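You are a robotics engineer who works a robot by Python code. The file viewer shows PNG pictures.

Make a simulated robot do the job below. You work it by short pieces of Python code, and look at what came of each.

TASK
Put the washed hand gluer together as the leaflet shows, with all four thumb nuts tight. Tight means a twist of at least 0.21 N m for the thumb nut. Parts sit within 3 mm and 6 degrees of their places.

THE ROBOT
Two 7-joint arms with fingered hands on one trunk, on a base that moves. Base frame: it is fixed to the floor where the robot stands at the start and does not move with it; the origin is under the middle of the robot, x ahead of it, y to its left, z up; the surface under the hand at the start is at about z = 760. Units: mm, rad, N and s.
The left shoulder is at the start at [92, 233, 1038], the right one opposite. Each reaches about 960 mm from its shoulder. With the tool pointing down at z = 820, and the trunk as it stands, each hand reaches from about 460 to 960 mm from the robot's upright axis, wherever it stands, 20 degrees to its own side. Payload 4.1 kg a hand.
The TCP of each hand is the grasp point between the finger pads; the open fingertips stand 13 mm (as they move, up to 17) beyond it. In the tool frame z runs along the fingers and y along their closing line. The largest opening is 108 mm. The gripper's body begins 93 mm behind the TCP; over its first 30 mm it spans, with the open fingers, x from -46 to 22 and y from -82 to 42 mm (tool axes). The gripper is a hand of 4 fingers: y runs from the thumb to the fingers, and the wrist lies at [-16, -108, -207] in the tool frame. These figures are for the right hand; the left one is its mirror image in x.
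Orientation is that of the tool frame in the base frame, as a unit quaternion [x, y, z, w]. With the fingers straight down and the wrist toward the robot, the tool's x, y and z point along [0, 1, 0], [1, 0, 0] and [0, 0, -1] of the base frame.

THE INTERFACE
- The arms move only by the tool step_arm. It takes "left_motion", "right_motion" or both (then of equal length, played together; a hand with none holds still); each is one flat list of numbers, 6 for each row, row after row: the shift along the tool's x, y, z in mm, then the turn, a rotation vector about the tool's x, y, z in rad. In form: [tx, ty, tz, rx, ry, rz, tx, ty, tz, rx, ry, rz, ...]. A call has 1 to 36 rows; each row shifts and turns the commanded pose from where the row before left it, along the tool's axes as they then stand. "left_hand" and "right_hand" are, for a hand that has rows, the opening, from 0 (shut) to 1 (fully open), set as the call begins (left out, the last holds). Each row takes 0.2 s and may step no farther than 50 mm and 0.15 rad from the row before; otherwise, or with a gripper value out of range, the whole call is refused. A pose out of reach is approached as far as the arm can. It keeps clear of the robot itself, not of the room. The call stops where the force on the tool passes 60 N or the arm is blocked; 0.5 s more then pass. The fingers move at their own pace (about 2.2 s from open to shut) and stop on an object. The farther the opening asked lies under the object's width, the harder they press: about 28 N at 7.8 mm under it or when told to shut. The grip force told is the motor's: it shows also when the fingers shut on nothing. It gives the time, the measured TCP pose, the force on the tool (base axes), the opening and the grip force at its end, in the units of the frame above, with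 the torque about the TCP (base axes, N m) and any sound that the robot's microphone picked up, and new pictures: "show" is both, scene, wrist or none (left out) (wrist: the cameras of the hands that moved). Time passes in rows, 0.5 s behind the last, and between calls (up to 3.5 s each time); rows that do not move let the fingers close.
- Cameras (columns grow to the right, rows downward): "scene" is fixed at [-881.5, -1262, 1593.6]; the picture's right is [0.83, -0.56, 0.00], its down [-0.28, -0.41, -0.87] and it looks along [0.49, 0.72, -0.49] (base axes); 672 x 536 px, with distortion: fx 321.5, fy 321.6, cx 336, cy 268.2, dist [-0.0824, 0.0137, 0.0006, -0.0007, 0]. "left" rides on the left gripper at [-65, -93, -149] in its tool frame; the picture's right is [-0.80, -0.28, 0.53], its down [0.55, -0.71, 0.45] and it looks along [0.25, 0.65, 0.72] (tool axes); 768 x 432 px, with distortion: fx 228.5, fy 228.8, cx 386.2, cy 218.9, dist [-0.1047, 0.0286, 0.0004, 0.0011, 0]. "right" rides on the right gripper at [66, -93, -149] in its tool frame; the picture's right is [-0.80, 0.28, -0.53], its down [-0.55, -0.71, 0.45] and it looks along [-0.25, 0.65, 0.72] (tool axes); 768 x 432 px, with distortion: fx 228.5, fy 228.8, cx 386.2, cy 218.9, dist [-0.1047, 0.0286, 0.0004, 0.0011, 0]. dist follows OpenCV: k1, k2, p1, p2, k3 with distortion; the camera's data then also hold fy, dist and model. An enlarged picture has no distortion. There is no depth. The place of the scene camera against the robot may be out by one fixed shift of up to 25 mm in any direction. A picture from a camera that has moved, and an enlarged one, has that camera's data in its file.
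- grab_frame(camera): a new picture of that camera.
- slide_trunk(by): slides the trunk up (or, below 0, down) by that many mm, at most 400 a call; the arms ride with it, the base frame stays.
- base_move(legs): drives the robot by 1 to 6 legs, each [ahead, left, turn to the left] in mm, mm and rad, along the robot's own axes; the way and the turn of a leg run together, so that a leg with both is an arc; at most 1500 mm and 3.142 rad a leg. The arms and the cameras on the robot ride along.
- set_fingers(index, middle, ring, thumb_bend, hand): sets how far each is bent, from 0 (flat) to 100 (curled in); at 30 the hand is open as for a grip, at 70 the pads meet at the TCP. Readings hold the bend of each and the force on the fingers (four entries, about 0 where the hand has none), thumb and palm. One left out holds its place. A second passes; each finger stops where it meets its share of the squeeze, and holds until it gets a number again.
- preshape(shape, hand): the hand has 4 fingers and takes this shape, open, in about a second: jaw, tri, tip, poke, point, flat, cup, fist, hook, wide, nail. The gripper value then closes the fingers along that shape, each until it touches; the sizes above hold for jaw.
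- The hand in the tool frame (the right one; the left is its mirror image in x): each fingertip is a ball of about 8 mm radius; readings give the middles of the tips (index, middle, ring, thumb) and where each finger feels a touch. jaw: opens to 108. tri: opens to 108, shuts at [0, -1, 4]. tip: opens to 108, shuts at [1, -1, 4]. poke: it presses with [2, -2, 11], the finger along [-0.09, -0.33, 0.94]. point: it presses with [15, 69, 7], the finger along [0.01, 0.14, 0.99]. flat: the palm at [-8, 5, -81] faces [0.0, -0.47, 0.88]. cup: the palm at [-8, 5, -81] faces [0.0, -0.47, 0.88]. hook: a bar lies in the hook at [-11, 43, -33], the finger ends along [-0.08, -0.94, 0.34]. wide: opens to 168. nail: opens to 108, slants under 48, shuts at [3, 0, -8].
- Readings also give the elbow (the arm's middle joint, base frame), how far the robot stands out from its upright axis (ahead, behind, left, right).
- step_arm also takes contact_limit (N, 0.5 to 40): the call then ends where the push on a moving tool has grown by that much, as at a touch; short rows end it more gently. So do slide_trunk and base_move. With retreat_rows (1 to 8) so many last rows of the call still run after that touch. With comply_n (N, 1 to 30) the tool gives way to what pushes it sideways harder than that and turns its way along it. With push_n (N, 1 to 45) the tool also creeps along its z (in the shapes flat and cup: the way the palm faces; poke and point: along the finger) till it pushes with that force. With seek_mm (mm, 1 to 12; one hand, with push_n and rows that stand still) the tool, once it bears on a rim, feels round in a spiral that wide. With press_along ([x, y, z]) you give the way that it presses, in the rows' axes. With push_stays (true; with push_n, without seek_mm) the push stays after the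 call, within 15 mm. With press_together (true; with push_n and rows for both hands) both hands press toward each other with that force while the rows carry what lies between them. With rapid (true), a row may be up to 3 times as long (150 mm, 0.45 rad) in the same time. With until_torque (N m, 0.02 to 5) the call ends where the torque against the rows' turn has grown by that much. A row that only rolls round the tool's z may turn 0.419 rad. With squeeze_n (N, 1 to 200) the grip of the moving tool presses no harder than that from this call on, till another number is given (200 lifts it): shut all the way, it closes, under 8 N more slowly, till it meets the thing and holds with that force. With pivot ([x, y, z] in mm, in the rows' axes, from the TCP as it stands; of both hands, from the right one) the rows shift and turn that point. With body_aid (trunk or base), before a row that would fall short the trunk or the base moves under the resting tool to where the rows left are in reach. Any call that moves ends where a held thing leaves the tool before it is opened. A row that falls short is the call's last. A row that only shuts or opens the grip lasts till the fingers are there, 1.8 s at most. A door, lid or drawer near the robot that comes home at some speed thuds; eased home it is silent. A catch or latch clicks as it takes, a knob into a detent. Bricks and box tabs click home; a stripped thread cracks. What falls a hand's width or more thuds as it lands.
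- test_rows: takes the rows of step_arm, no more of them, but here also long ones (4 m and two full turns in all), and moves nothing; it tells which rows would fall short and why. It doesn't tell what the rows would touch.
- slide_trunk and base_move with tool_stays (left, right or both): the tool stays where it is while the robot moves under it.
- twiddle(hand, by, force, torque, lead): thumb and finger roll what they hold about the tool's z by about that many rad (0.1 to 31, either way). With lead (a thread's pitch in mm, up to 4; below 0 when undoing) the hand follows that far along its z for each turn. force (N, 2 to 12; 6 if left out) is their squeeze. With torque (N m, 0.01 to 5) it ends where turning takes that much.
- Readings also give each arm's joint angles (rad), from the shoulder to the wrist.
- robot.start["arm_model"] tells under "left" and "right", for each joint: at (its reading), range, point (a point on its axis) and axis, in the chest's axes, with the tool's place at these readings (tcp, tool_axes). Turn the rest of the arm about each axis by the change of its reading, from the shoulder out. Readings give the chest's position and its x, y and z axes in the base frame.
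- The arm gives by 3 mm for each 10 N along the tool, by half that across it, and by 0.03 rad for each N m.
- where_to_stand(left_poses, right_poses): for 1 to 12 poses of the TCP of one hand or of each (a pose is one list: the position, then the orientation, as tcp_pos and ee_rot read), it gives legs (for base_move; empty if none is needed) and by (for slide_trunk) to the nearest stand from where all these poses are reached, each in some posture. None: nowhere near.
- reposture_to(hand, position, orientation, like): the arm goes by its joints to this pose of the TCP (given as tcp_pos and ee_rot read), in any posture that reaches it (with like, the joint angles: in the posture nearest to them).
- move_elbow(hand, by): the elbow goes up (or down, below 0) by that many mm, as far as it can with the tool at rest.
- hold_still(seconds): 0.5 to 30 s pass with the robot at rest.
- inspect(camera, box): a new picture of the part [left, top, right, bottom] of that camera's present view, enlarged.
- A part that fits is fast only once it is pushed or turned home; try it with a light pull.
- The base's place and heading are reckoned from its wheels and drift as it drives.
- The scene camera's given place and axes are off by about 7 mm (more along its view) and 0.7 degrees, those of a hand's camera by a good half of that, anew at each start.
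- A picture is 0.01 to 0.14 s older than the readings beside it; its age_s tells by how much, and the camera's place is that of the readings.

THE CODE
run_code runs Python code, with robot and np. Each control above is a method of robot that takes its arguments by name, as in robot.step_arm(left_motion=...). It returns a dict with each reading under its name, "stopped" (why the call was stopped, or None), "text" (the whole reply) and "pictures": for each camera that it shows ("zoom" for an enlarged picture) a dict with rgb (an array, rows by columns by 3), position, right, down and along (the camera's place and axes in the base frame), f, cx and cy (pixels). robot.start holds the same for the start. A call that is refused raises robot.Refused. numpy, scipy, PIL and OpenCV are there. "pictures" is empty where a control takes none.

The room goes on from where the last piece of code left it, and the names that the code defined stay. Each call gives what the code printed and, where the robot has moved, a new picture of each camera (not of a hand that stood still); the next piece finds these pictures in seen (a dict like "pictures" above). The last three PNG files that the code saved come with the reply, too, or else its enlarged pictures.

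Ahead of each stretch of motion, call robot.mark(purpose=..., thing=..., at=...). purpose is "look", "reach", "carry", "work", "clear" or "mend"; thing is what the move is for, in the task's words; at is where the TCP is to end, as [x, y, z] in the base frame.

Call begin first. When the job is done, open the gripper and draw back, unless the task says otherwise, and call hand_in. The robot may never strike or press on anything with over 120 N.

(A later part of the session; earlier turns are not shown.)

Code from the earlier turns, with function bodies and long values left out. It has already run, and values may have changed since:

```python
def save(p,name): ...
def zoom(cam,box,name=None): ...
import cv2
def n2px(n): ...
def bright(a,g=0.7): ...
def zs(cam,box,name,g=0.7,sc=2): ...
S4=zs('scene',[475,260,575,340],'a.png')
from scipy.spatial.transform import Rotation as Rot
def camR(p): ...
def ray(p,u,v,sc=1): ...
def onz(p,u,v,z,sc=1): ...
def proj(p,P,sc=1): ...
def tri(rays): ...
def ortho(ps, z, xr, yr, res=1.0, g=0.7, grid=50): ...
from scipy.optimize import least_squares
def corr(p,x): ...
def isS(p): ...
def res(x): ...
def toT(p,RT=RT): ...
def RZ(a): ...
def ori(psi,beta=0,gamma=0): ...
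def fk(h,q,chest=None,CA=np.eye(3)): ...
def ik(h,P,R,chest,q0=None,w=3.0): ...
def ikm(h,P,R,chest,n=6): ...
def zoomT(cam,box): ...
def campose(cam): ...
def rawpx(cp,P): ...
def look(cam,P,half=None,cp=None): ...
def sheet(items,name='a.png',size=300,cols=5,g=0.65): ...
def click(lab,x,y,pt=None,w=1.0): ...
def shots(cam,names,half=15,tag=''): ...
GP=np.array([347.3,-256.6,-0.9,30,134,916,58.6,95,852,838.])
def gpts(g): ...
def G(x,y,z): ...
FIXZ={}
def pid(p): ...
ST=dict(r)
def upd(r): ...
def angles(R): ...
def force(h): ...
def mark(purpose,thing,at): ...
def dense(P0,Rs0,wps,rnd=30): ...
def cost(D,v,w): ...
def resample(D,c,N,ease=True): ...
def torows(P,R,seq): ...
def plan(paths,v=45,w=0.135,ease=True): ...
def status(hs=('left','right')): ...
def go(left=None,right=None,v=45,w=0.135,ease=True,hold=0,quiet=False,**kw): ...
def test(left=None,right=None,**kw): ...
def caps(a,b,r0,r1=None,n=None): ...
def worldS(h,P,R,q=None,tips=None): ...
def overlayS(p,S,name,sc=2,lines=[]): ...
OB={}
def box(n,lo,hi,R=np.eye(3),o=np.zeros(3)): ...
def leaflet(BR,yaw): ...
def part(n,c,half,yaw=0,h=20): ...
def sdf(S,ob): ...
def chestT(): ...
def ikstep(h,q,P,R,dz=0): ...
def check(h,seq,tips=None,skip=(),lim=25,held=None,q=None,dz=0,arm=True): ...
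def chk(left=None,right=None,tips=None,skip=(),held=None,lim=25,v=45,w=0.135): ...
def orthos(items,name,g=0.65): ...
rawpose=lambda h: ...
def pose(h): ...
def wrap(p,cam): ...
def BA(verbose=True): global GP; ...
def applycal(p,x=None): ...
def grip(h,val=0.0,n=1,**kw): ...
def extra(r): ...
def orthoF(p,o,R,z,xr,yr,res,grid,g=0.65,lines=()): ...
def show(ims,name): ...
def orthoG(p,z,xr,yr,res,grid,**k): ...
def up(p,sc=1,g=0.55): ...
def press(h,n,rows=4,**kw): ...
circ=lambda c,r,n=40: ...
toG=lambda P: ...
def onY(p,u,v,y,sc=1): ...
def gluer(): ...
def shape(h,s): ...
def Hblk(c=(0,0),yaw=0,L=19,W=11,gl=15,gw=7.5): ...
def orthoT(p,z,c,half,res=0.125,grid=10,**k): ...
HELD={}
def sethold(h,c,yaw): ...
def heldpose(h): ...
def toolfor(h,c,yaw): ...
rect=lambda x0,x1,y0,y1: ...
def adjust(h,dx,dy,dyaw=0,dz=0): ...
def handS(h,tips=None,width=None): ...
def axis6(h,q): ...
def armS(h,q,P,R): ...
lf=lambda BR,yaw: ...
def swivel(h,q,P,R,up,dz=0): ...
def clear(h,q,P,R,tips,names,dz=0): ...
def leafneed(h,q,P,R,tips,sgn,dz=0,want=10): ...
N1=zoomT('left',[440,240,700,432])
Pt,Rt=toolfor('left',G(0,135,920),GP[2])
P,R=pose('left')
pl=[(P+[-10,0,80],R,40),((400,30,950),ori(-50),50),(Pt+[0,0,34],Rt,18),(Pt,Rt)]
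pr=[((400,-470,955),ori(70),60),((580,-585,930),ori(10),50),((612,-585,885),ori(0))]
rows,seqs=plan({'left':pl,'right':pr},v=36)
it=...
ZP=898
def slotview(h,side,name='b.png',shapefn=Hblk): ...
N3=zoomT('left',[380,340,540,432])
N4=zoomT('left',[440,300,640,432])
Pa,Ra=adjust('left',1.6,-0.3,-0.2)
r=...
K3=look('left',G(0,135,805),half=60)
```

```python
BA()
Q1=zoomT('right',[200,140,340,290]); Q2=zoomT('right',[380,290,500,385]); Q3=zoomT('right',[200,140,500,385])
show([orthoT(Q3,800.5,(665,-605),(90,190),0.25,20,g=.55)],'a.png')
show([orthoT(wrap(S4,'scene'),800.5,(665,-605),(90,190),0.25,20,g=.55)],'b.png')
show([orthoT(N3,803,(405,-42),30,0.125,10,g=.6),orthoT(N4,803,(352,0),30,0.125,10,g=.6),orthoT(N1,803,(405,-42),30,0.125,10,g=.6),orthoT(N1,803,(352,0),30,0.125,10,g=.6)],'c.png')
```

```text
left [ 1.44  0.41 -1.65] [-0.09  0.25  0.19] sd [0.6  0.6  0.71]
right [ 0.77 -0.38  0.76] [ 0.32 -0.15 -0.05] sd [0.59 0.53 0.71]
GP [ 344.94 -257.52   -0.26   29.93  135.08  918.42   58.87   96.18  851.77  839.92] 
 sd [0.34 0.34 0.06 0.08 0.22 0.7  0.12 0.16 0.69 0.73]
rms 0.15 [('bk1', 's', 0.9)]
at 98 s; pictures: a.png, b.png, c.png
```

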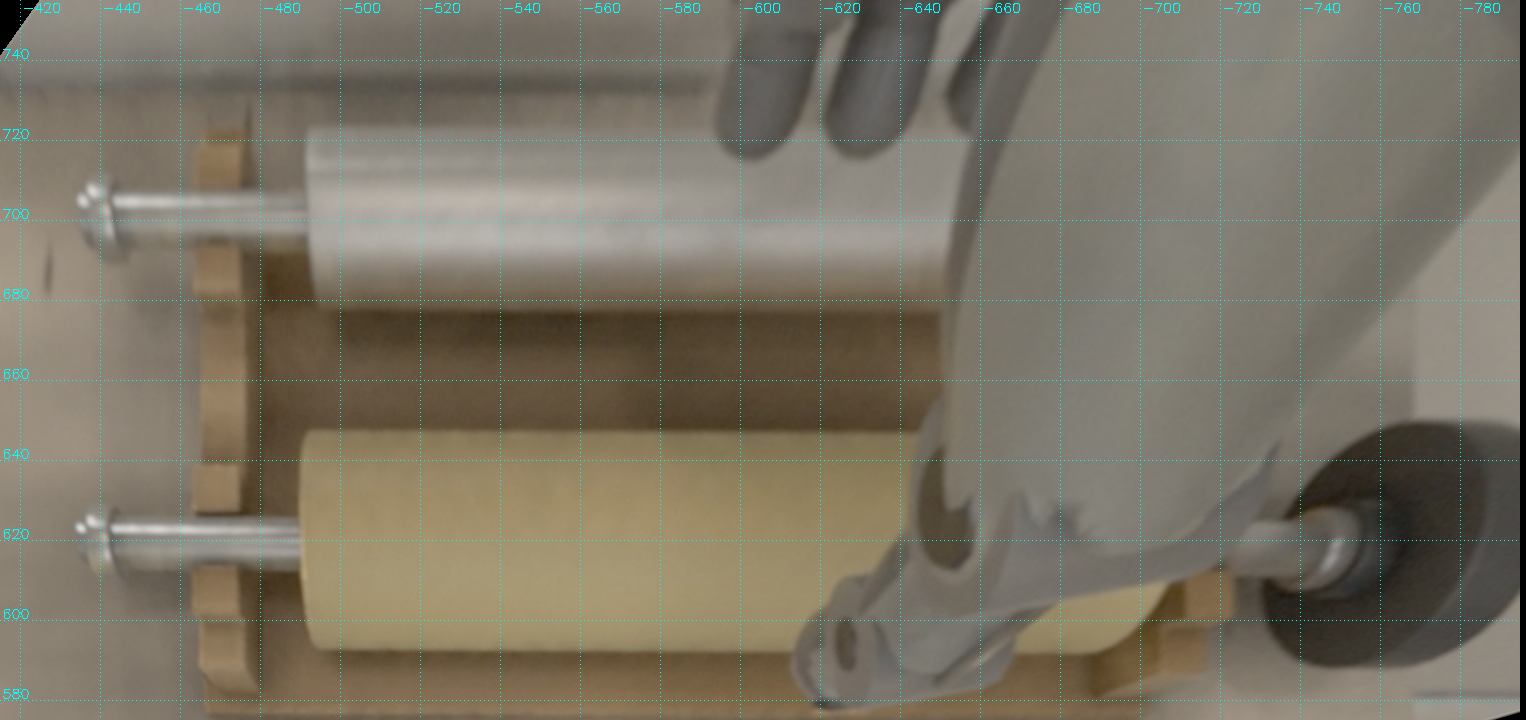

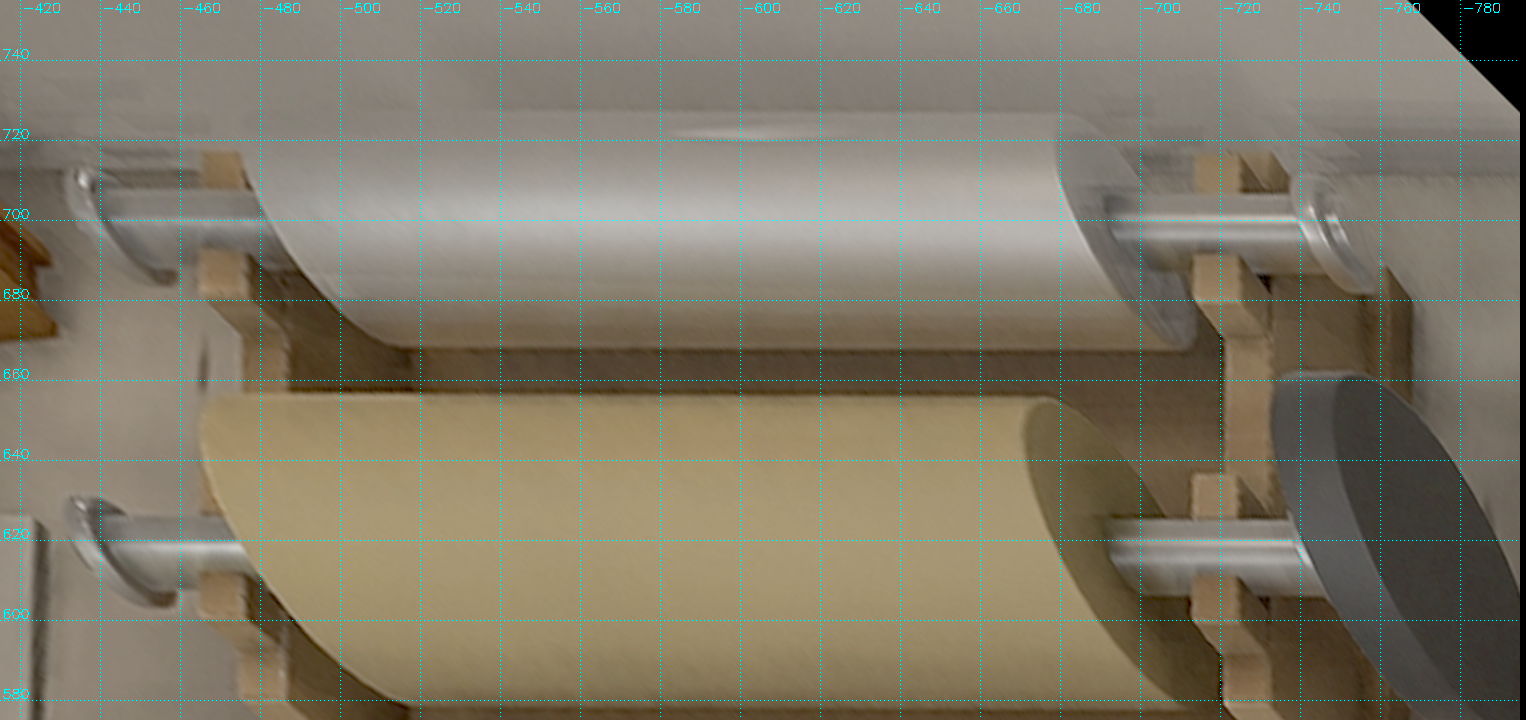

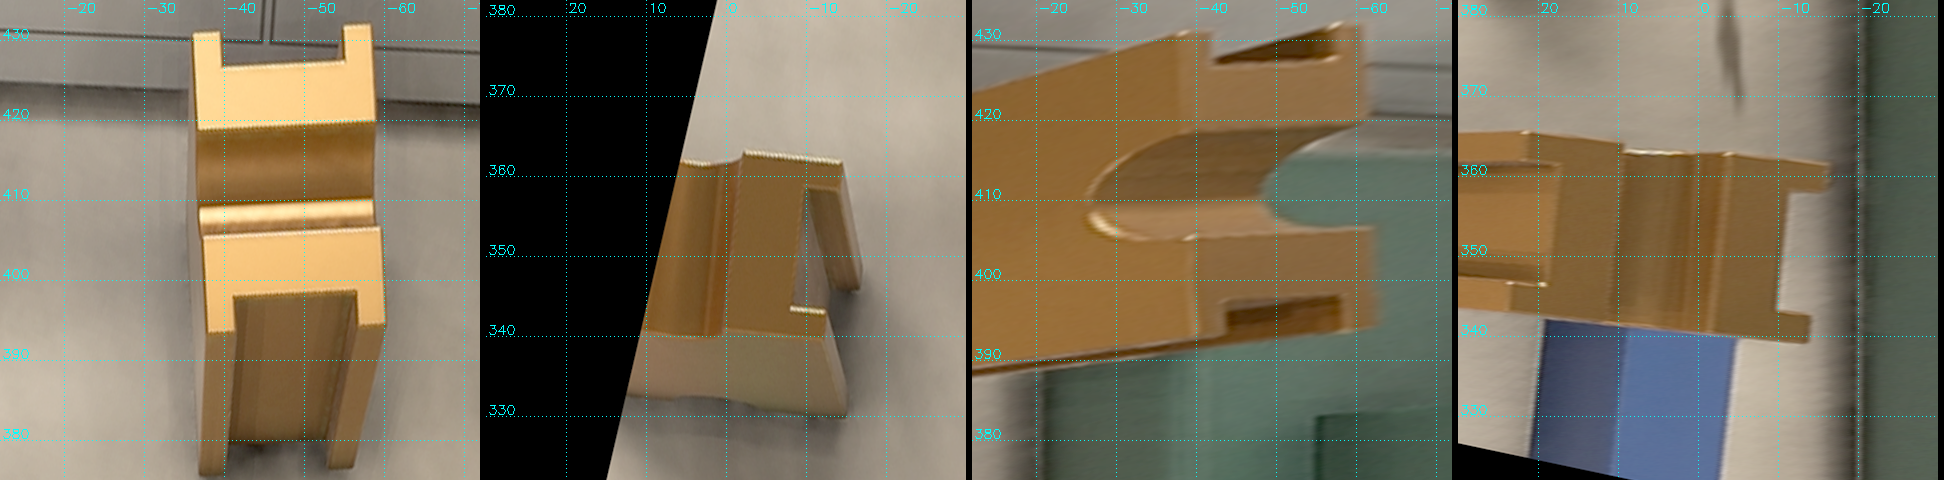

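```python
part('mid2',(412.2,-47.9),(19,11),2.7,44); part('mid1',(352.5,5.3),(19,11),84.2,44)
part('br1',(370,84),(44,10),-8.7,7.5); part('br2',(314,-56),(44,10),-7,7.5); part('gd1',(277.7,21),(22,9),-30,15); part('nut1',(270.7,99.3),(14,14),0,12.5); part('nut2',(425,12),(14,14),0,12.5); part('nut3',(528,95),(14,14),0,12.5)
box('roller',(595,-690,773),(645,-490,823)); box('steel',(684,-690,780),(721,-490,816))
P,R=pose('left')
pl=[(P+[0,0,100],R,25),((385,-70,935),ori(-88),30),((404,-49,850),ori(-87.3))]
Rr=ori(-0.3); pr=[((622,-597,850),Rr,20),((622,-597,804.6),Rr)]
rows,seqs=plan({'left':pl,'right':pr},v=30)
check('left',seqs['left'],lim=25); check('right',seqs['right'],lim=25)
```

```text
left rows 10 ik err 0.2 end q [ 1.28  1.38 -1.12  2.06  2.09 -1.02 -0.66] 
   near: {'postFL': (11.8, 1, (2, -27, 5)), 'studFL': (17.0, 0, (-9, 23, -80)), 'postBL': (13.7, 0, (27, 26, 2)), 'studBL': (4.5, 4, (10, 27, 7)), 'pinBL': (23.8, 0, (27, 26, 2))}
right rows 10 ik err 0.1 end q [ 1.08  1.05 -1.    1.65  0.96 -1.15  0.88] 
   near: {'roller': (10.6, 6, (-5, -47, 5)), 'steel': (0.3, 9, (-10, 53, -15)), 'shafts': (-19.1, 8, (9, 45, 7)), 'rack': (-16.6, 9, (9, 45, 7))}
at 98 s; pictures: none, as the robot has not moved
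```

```python
del OB['shafts']; box('rack',(584,-730,760),(762,-452,768)); box('rackL',(590,-475,760),(735,-462,805)); box('rackR',(590,-722,760),(735,-708,805))
pl=[(P+[0,0,112],R,14),((385,-68,940),ori(-88),30),((404,-49,850),ori(-87.3))]
mark('reach','glue roller (right hand) and middle block (left hand)',(622,-597,804.6))
r=go(left=pl,right=pr,v=30,right_hand=0.6,left_hand=0.36)
mark('work','glue roller (grip)',(622,-597,804.6))
r=grip('right',0.0,squeeze_n=45)
Q4=zoomT('right',[150,90,340,290]); show([orthoT(Q4,797.6,(620,-480),(35,60),0.125,10,g=.55)],'a.png')
```

```text
left P [402.87 -48.83 849.14] ang [-87.27  -0.32  -0.27] F [ 0.18 -0.68  0.8 ] M [-0.04  0.02  0.  ] w 36.3 grip 0.1 ff [0.1, 0.0, 0.0, 0.1, 0.0, 0.0]  
   q [ 1.32  1.4  -1.18  2.07  2.12 -0.99 -0.68] elbow [ 149.  280. 1095.] chest z 1018.6
right P [ 620.8  -597.34  803.85] ang [-0.25 -0.24  0.05] F [ 0.13 -0.05  0.6 ] M [ 0.    0.   -0.02] w 64.9 grip 0.0 ff [0.0, 0.0, 0.1, 0.1, 0.0, 0.0]  
   q [ 1.06  1.04 -0.97  1.66  0.94 -1.17  0.89] elbow [ 215. -787.  974.] chest z 1018.6
right P [ 621.25 -597.7   803.84] ang [-0.24 -0.26  0.07] F [ 1.79 -0.67  0.2 ] M [-0.03 -0.01 -0.01] w 37.9 grip 28.3 ff [15.5, 8.9, 4.5, 0.0, 27.0, 0.0] [[9.6, 21.6, 3.7], [-9.2, 20.7, 3.4], [-27.1, 21.1, 1.6], [-2.9, -27.7, 3.0]] 
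   q [ 1.06  1.04 -0.98  1.66  0.94 -1.17  0.89] elbow [ 215. -787.  974.] chest z 1018.6
   tips [[9.2, 25.5, 3.6], [-9.6, 26.2, 4.5], [-26.5, 26.3, 0.7], [-2.1, -33.9, 3.3]]
at 103 s; pictures: scene, right, left, a.png
```

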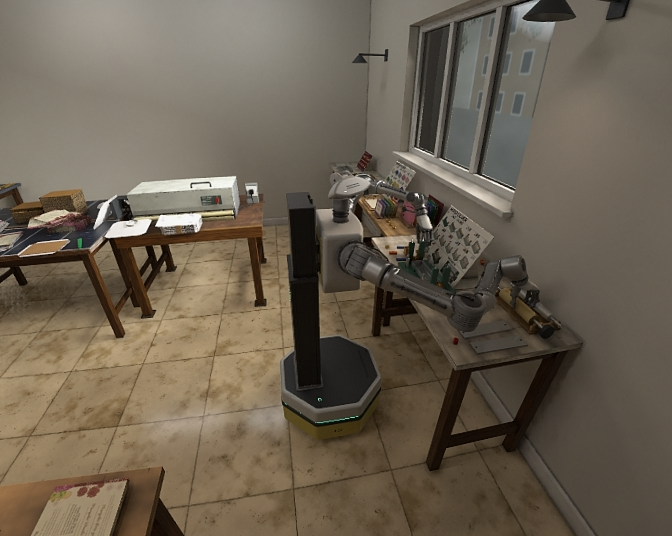

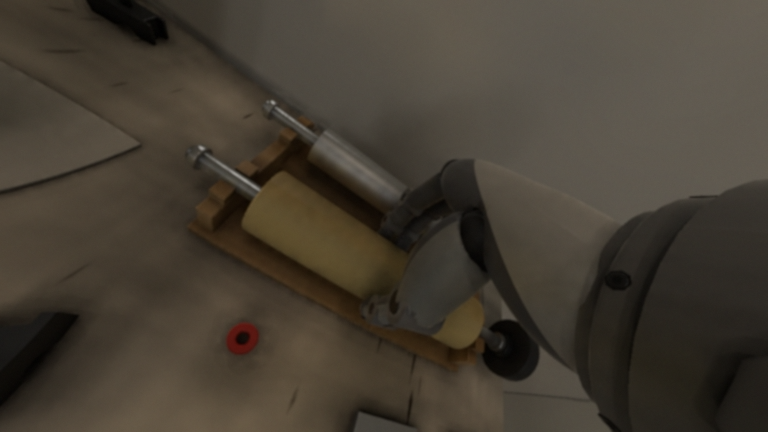

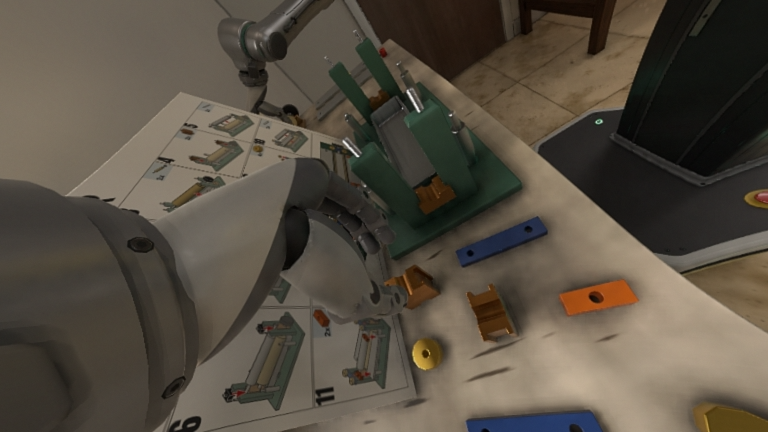

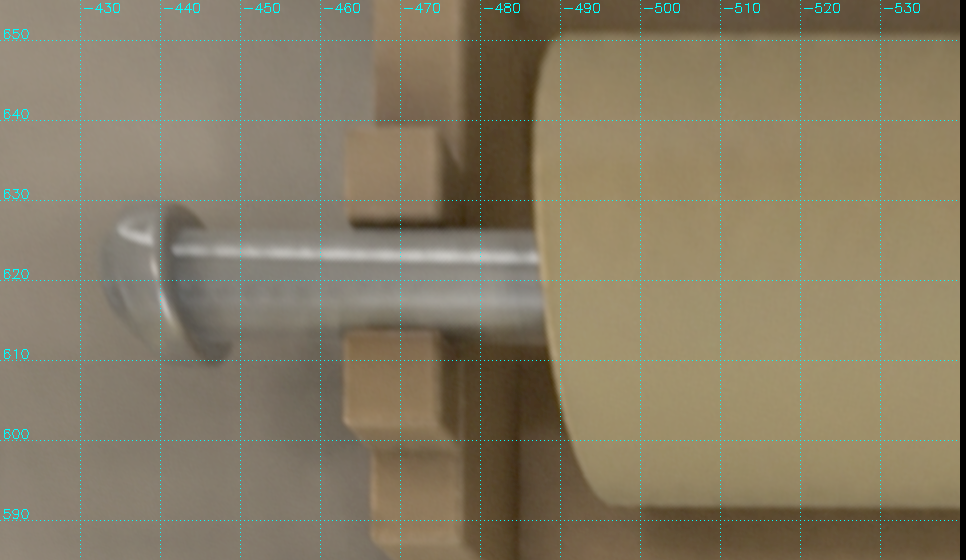

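```python
sethold('right',(620.1,-590.5,797.6),89.7); del OB['roller']
P,R=pose('right')
mark('carry','glue roller',toolfor('right',G(0,0,811),90+GP[2])[0])
r=go(right=[(P+[-4,0,50],R)],v=18)
def rollview(h,name='a.png',Rb=25):
    c,Rr_=heldpose(h); axd=Rr_[:,0]*np.sign(Rr_[1,0]); print('roller centre',c,'G',toG(c),'axis',axd*100)
    def ring(s,r):
        u=np.cross(axd,[0,0,1.]); u/=np.linalg.norm(u); v=np.cross(axd,u)
        return [c+axd*s+r*(np.cos(t)*u+np.sin(t)*v) for t in np.linspace(0,2*np.pi,50)]
    ims=[]
    for sg in(1,-1):
        p=look(h,c+axd*sg*125,half=62 if sg>0 else 85); q=applycal(p); im=up(p,1)
        for ln in[ring(sg*100,Rb),ring(sg*148.5,6),ring(sg*148.5,9)]: cv2.polylines(im,[np.int32(proj(q,np.array(ln))*16)],False,(255,0,255),1,cv2.LINE_AA,4)
        ims.append(im)
    show(ims,name)
rollview('right')
```

```text
held at [ 7.22 -1.17  6.21]
right P [ 618.17 -598.74  852.76] ang [-0.42 -0.18  0.12] F [-0.45  0.03 -8.9 ] M [ 0.13 -0.05  0.01] w 35.0 grip 28.2 ff [15.4, 7.8, 3.9, 0.0, 26.7, 0.0] [[8.8, 20.6, 3.8], [-9.9, 21.8, 4.3], [-26.0, 19.5, 1.2], [-3.1, -28.9, 3.0]] 
   q [ 1.13  1.08 -0.95  1.69  1.01 -1.24  0.88] elbow [ 213. -784. 1004.] chest z 1019.8
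roller centre [ 617.04 -591.53  846.52] G [ 273.61 -332.77  846.52] axis [  0.85 100.     0.12]
at 105 s; pictures: scene, right, a.png
```

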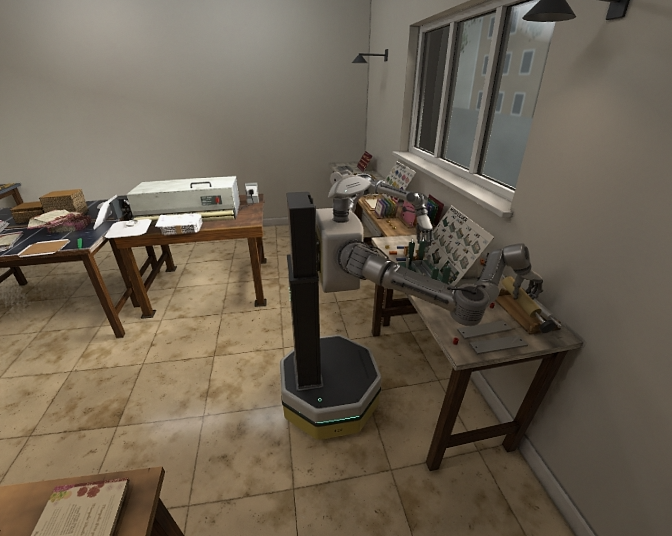

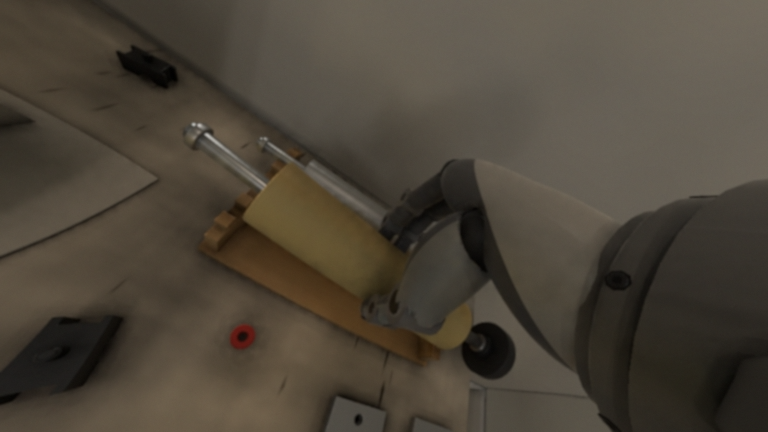

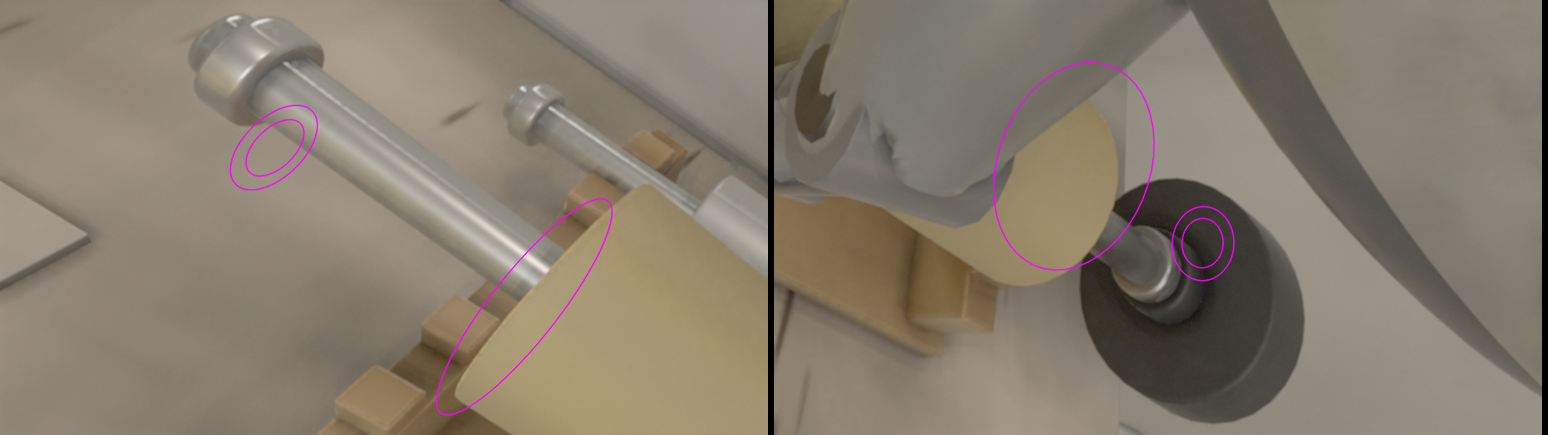

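```python
rollview('right','a.png')
import matplotlib
print(ST['t'])
```

```text
roller centre [ 617.04 -591.53  846.52] G [ 273.61 -332.77  846.52] axis [  0.85 100.     0.12]
Traceback (most recent call last):
  File "code70", line 3, in <module>
    import matplotlib
ModuleNotFoundError: No module named 'matplotlib'
at 105 s; pictures: a.png
```

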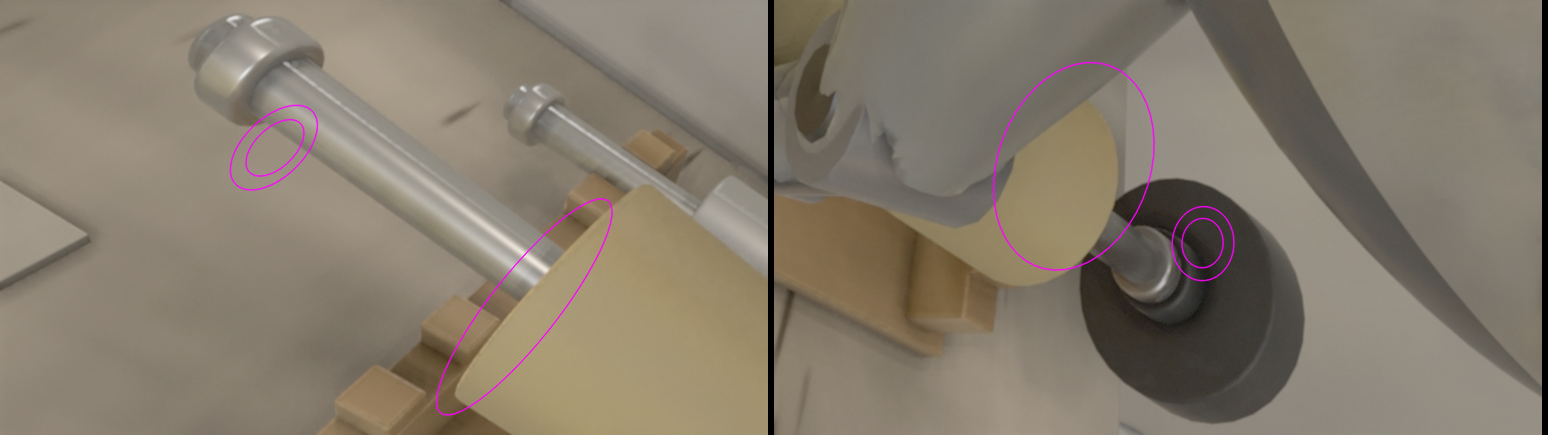

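```python
RV={}
def rollview(h,name='a.png',Rb=25,keep=False):
    c,Rr_=heldpose(h); axd=Rr_[:,0]*np.sign(Rr_[1,0]); print('roller centre',c,'G',toG(c),'axis (deg: toward x, up)',np.degrees(axd[[0,2]]))
    def ring(s,r):
        u=np.cross(axd,[0,0,1.]); u/=np.linalg.norm(u); v=np.cross(axd,u)
        return [c+axd*s+r*(np.cos(t)*u+np.sin(t)*v) for t in np.linspace(0,2*np.pi,50)]
    ims=[]
    for sg in(1,-1):
        p=RV[sg] if keep else look(h,c+axd*sg*125,half=62 if sg>0 else 85); RV[sg]=p; q=applycal(p); im=up(p,1)
        for ln in[ring(sg*100,Rb),ring(sg*149,6),ring(sg*149,9)]: cv2.polylines(im,[np.int32(proj(q,np.array(ln))*16)],False,(255,0,255),1,cv2.LINE_AA,4)
        ims.append(im)
    show(ims,name)
def rollfit(h,uvL,uvR,zc=None):
    """centres of the collars' inner faces in the two pictures of rollview"""
    P,R=pose(h); c0,Rb0=heldpose(h); a0=Rb0[:,0]*np.sign(Rb0[1,0]); rL=ray(applycal(RV[1]),*uvL); rR=ray(applycal(RV[-1]),uvR[0]-774,uvR[1])
    g=c0+a0*((P+R@np.array([-2,0,0])-c0)@a0)
    def f(x):
        a=a0+np.array([x[3],0,x[4]]); a/=np.linalg.norm(a); c=c0+x[:3]
        return np.r_[np.cross(c+149*a-rL[0],rL[1])/.3,np.cross(c-149*a-rR[0],rR[1])/.5,np.cross(g-c,a)/1.5]
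    s=least_squares(f,np.zeros(5)); x=s.x; a=a0+np.array([x[3],0,x[4]]); a/=np.linalg.norm(a); c=c0+x[:3]
    v=np.cross([0,0,1.],a); v/=np.linalg.norm(v); HELD[h]=(R.T@(c-P),R.T@np.array([a,v,np.cross(a,v)]).T); print('res',s.fun.round(1),'held',HELD[h][0])
r=upd(robot.hold_still(seconds=1.0)); status(['right'])
rollview('right','a.png')
```

```text
right P [ 618.22 -598.73  852.56] ang [-0.43 -0.19  0.12] F [ -0.8   0.1 -10.1] M [ 0.08 -0.06  0.  ] w 35.1 grip 28.2 ff [15.2, 7.5, 3.8, 0.0, 26.3, 0.0] [[9.6, 21.0, 4.7], [-9.7, 20.3, 5.4], [-27.0, 20.4, 0.5], [-2.8, -28.5, 3.1]] 
   q [ 1.13  1.08 -0.95  1.69  1.01 -1.24  0.88] elbow [ 213. -784. 1004.] chest z 1019.8
roller centre [ 617.09 -591.53  846.33] G [ 273.66 -332.78  846.33] axis (deg: toward x, up) [0.49 0.06]
at 106 s; pictures: scene, a.png
```

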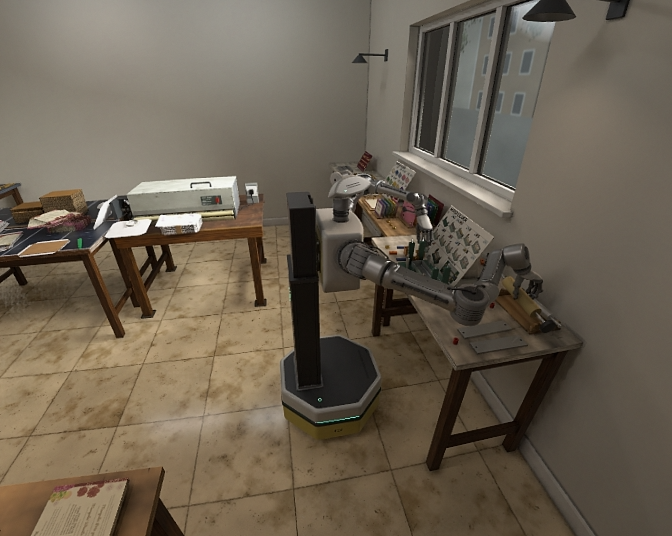

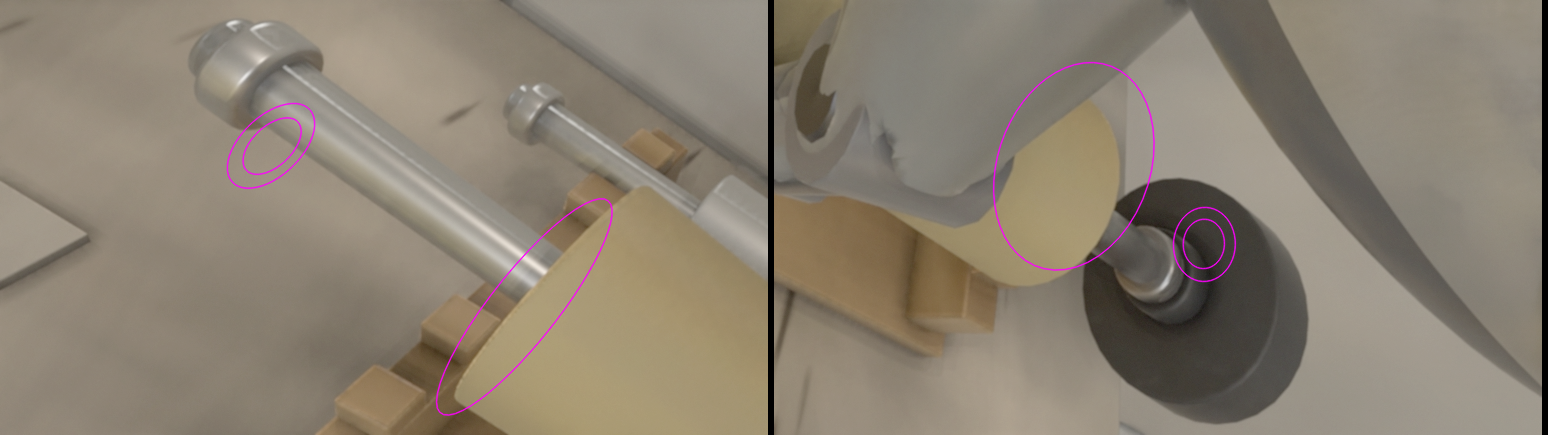

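```python
rollfit('right',(279,88),(1146,264)); rollview('right','a.png',keep=True)
def toolroll(h,c,yaw):
    """tool pose with the roller level along yaw, turning the tool as little as possible"""
    P,R=pose(h); a=R@HELD[h][1][:,0]; a=a*np.sign(a[1]); b=RZ(yaw)@np.array([0,1.,0]); v=np.cross(a,b); Q=Rot.from_rotvec(v/max(np.linalg.norm(v),1e-9)*np.arcsin(min(1,np.linalg.norm(v)))).as_matrix()
    return np.array(c,float)-Q@R@HELD[h][0],Q@R
Pt,Rt=toolroll('right',G(0,0,850),GP[2]); print(Pt,angles(Rt))
def heldroll(h,Rb=25,knob=True):
    c,Rr_=HELD[h]; a=Rr_[:,0]*np.sign(Rr_[0,0]); S=[np.r_[c+a*s,Rb] for s in np.linspace(-100+Rb*.6,100-Rb*.6,8)]+[np.r_[c+a*s,6] for s in list(np.linspace(100,155,10))+list(np.linspace(-165,-100,10))]+[np.r_[c+a*s*152,9] for s in(1,-1)]
    if knob:
        u=np.cross(a,[0,0,1.]); u/=np.linalg.norm(u); v=np.cross(a,u); S+=[np.r_[c-a*173+20*(np.cos(t)*u+np.sin(t)*v),9] for t in np.arange(12)*np.pi/6]
    return S
P,R=pose('right')
pr=[((530,-610,905),Rt,50),((420,-590,960),Rt,50),((352,-480,965),Rt,50),(Pt+[0,0,105],Rt,25),(Pt,Rt)]
chk(right=pr,held=heldroll('right'),lim=30,v=30)
```

```text
res [-0.   0.1  0.1  0.1  0.2 -0.2 -0.9 -0.2  1.4] held [ 5.47 -3.24  6.66]
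roller centre [ 615.01 -593.26  845.89] G [ 271.58 -334.51  845.89] axis (deg: toward x, up) [1.22 6.81]
[ 348.24 -262.11  857.27] [ 0.53 -7.02  0.16]
right rows 24 ik err 17.7 end q [ 1.65  0.61 -1.43  2.37  1.08 -1.78  2.03] 
   near: {'rackR': (22.0, 0, (-79, -4, 17)), 'studBR': (16.7, 11, (90, -2, -4)), 'studFR': (21.0, 23, (-130, -5, 23)), 'other arm': (35, 21), 'postFL': (9.4, 21, (156, -1, -12)), 'studFL': (21.0, 20, (141, -1, -10)), 'postFR': (9.4, 21, (-145, -5, 25)), 'postBL': (9.4, 21, (156, -1, -12)), 'studBL': (21.0, 23, (141, -1, -10)), 'postBR': (9.4, 21, (-145, -5, 25)), 'pinFL': (27.2, 23, (90, -2, -4)), 'pinFR': (27.2, 23, (-79, -4, 17)), 'pinBL': (28.3, 23, (90, -2, -4)), 'pinBR': (28.3, 23, (-79, -4, 17)), 'trough': (24.0, 23, (-79, -4, 17))}
  test: right hand would fall short: row 12, 13 (row 12: joint 4, 6 at its end (1 is at the shoulder); short by 10.0 mm and 0.0 rad; another posture of the arm reaches the last pose; with body_aid the robot looks for a place from which the rows are in reach) | right fingertips at the last pose, as now bent (base frame): [[249.0, -375.0, 854.0], [243.0, -393.0, 855.0], [236.0, -408.0, 862.0], [190.0, -364.0, 856.0]]
at 106 s; pictures: scene, a.png
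```

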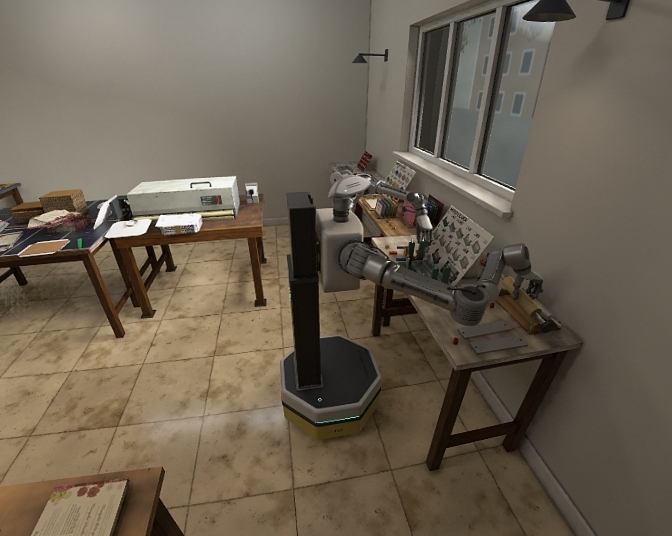

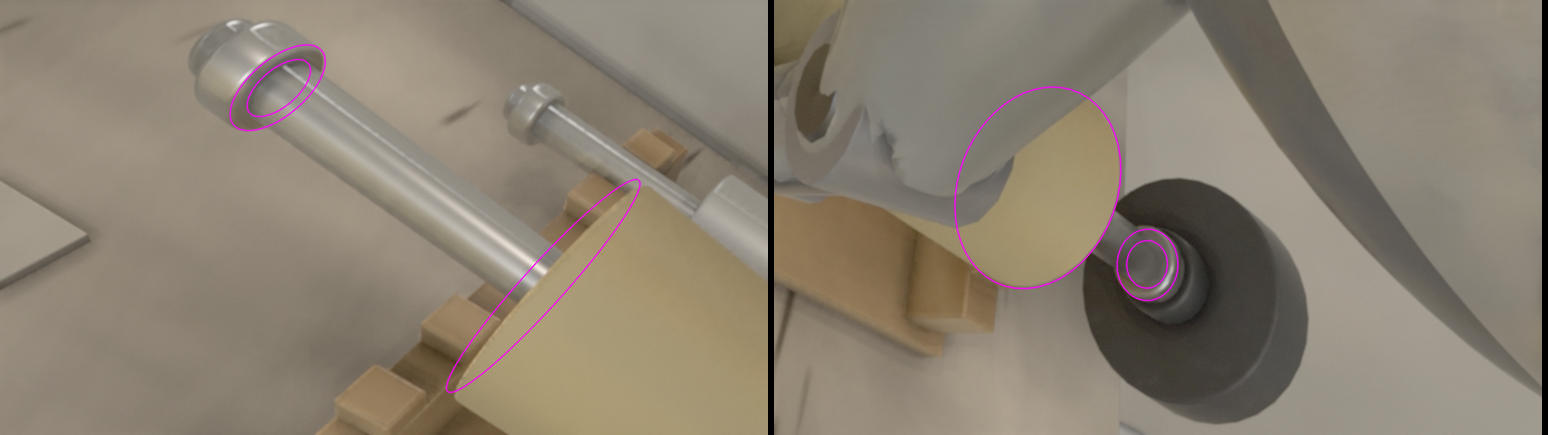

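```python
Pt,Rt=toolroll('right',G(0,0,838),GP[2])
pr=[((540,-610,905),Rt,50),((450,-560,965),Rt,50),((425,-420,972),Rt,50),(Pt+[0,0,122],Rt,22),(Pt,Rt)]
rows,seqs=plan({'right':pr},v=27); check('right',seqs['right'],held=heldroll('right'),lim=20)
t=robot.test_rows(right_motion=[float(x) for x in rows['right'].ravel()])['text']; print(t[:200])
if t.startswith('every'):
    r=go(right=pr,v=27,hold=3)
    rollview('right','a.png')
    T1=look('left',G(0,148,825),half=60); q=applycal(T1); im=up(T1,1.5)
    c,Rb=heldpose('right'); axd=Rb[:,0]*np.sign(Rb[1,0])
    ringw=lambda c,r:[c+r*np.array([np.cos(t),0,np.sin(t)]) for t in np.linspace(0,2*np.pi,50)]
    for ln in[ringw(c+axd*149,9),ringw(c+axd*155,9),[G(x,y,811.5) for x,y in Hblk((0,135),0)]]: cv2.polylines(im,[np.int32(proj(q,np.array(ln),1.5)*16)],False,(255,0,255),1,cv2.LINE_AA,4)
    show([im],'b.png')
```

```text
right rows 26 ik err 0.1 end q [ 1.68  0.61 -1.5   2.37  1.06 -1.72  2.06] 
   near: {'studBR': (19.4, 18, (-79, -4, 17)), 'other arm': (36, 22), 'postFL': (9.4, 22, (156, -1, -12)), 'postFR': (9.4, 22, (-145, -5, 25)), 'postBL': (9.4, 22, (156, -1, -12)), 'postBR': (9.4, 22, (-145, -5, 25)), 'trough': (12.0, 25, (-79, -4, 17))}
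every row is in reach
right fingertips at the last pose, as now bent (base frame): [[249.0, -375.0, 842.0], [243.0, -393.0, 843.0], [236.0, -408.0, 850.0], [190.0, -364.0, 844.0]]
right P [ 348.18 -261.53  847.8 ] ang [ 0.44 -7.25  0.18] F [-0.38  0.92 -7.5 ] M [-0.11 -0.03 -0.07] w 35.2 grip 27.7 ff [14.7, 7.5, 6.2, 0.1, 27.8, 0.0] [[9.4, 20.8, 3.9], [-8.8, 20.0, 4.7], [-26.2, 17.5, 2.9], [-3.0, -28.6, 3.3]] 
   q [ 1.73  0.61 -1.53  2.37  1.09 -1.69  2.08] elbow [ 317. -578. 1130.] chest z 1018.7
roller centre [ 344.88 -256.97  840.51] G [ -0.06   0.55 840.51] axis (deg: toward x, up) [ 0.36 -0.23]
at 113 s; pictures: scene, right, a.png, b.png
```

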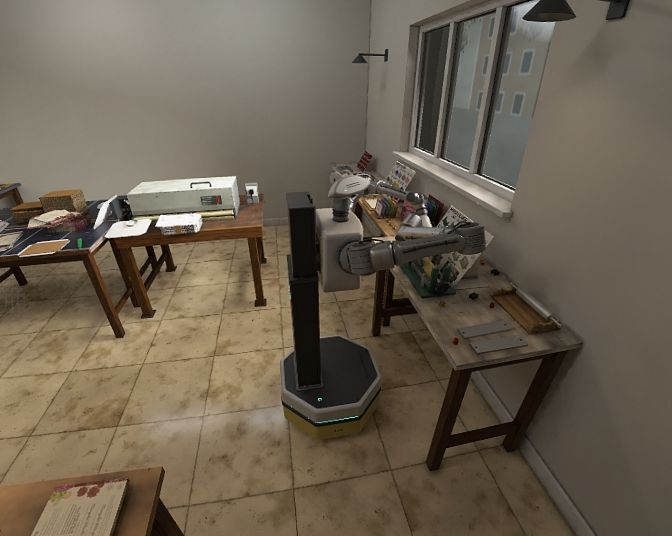

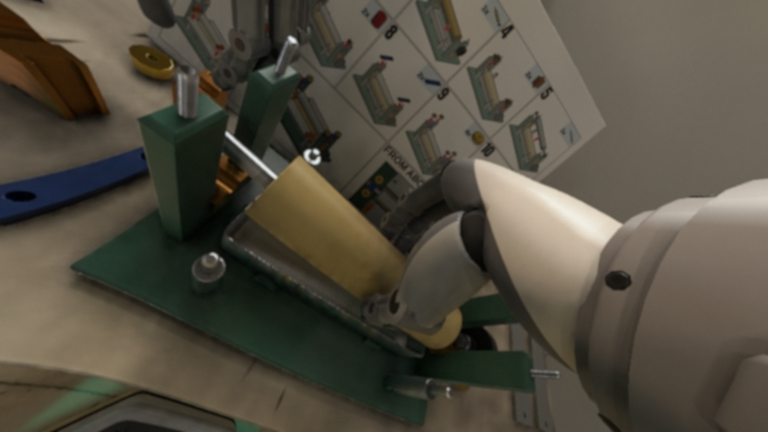

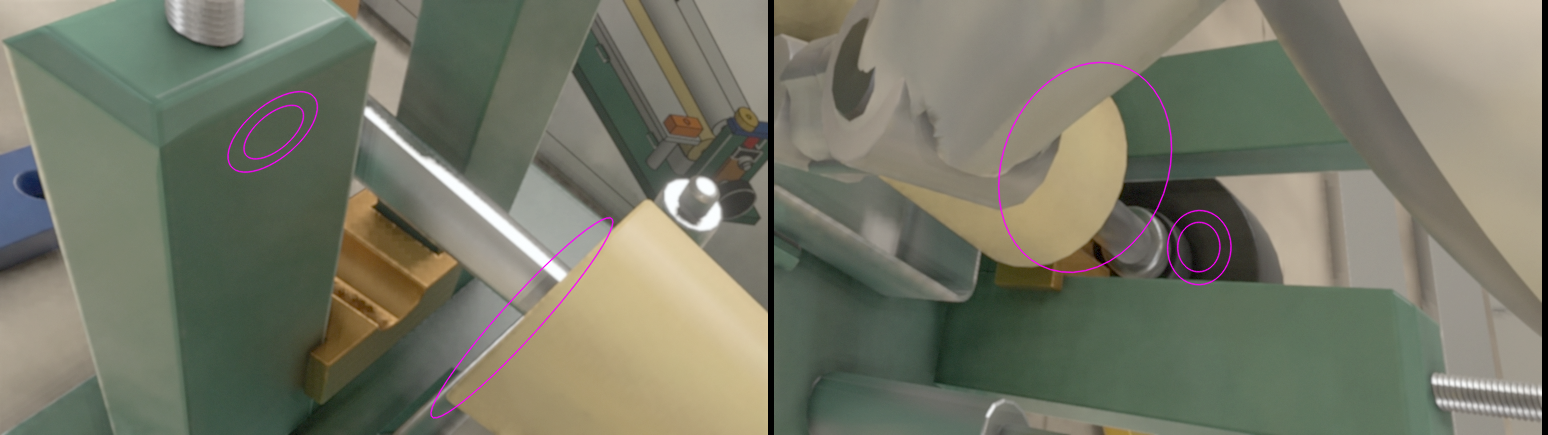

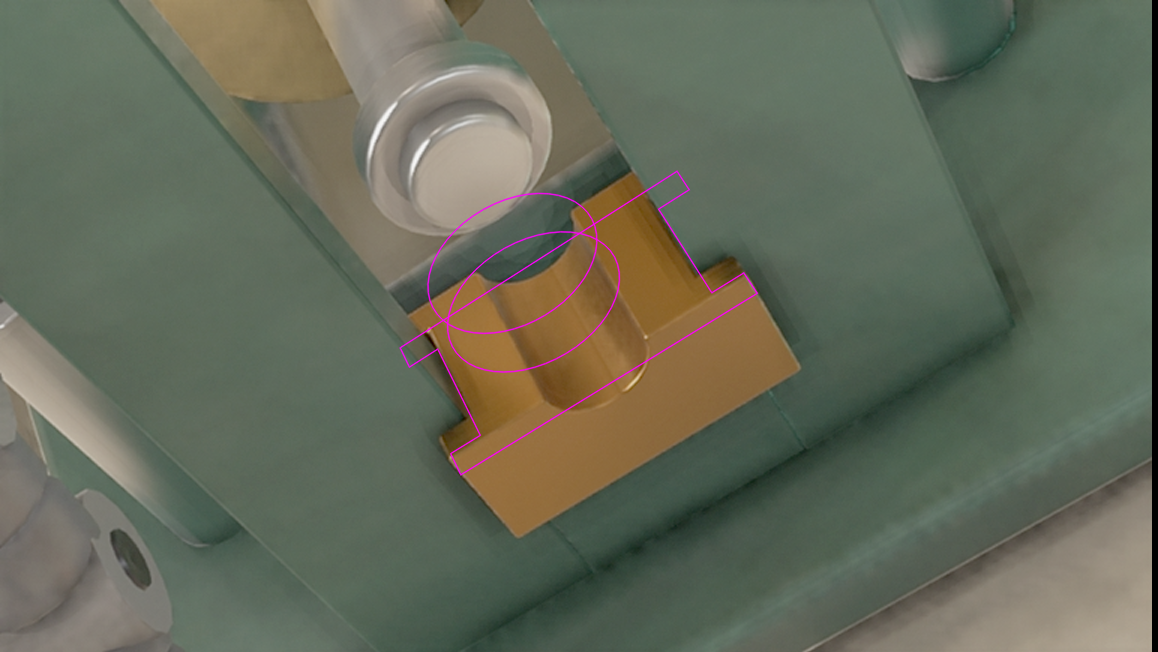

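```python
def rollfit2(h,obs,sg=1.5):
    """obs: (picture,u,v,scale,s along the axis,sigma)"""
    P,R=pose(h); c0,Rb0=heldpose(h); a0=Rb0[:,0]*np.sign(Rb0[1,0]); rs=[(ray(applycal(p),u,v,sc),s,w) for p,u,v,sc,s,w in obs]
    g=c0+a0*((P+R@np.array([-2,0,0])-c0)@a0)
    def f(x):
        a=a0+np.array([x[3],0,x[4]]); a/=np.linalg.norm(a); c=c0+x[:3]
        return np.r_[np.concatenate([np.cross(c+s*a-r_[0],r_[1])/w for r_,s,w in rs]),np.cross(g-c,a)/sg]
    s=least_squares(f,np.zeros(5)); x=s.x; a=a0+np.array([x[3],0,x[4]]); a/=np.linalg.norm(a); c=c0+x[:3]
    v=np.cross([0,0,1.],a); v/=np.linalg.norm(v); HELD[h]=(R.T@(c-P),R.T@np.array([a,v,np.cross(a,v)]).T); print('res',s.fun.round(1),'held',HELD[h][0])
    print('collars in G',toG(c+149*a),toG(c-149*a))
rollfit2('right',[(RV[-1],1138-774,243,1,-149,.5),(T1,457,150,1.5,155,.7),(RV[1],553,300,1,100,1.)])
rollview('right','a.png',keep=True)
U1=look('scene',G(0,-150,820),half=60); U2=look('right',G(0,-140,818),half=40); show([up(U1,1.3),up(U2,1.2)],'b.png')
```

```text
res [ 0.   0.  -0.  -0.  -0.   0.  -0.   0.2  0.  -0.2 -0.   0.3] held [ 3.22 -3.84  6.76]
collars in G [ -2.06 146.16 859.03] [   0.79 -149.57  822.37]
roller centre [ 344.3  -259.22  840.7 ] G [ -0.64  -1.71 840.7 ] axis (deg: toward x, up) [-0.29  7.05]
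at 113 s; pictures: a.png, b.png
```

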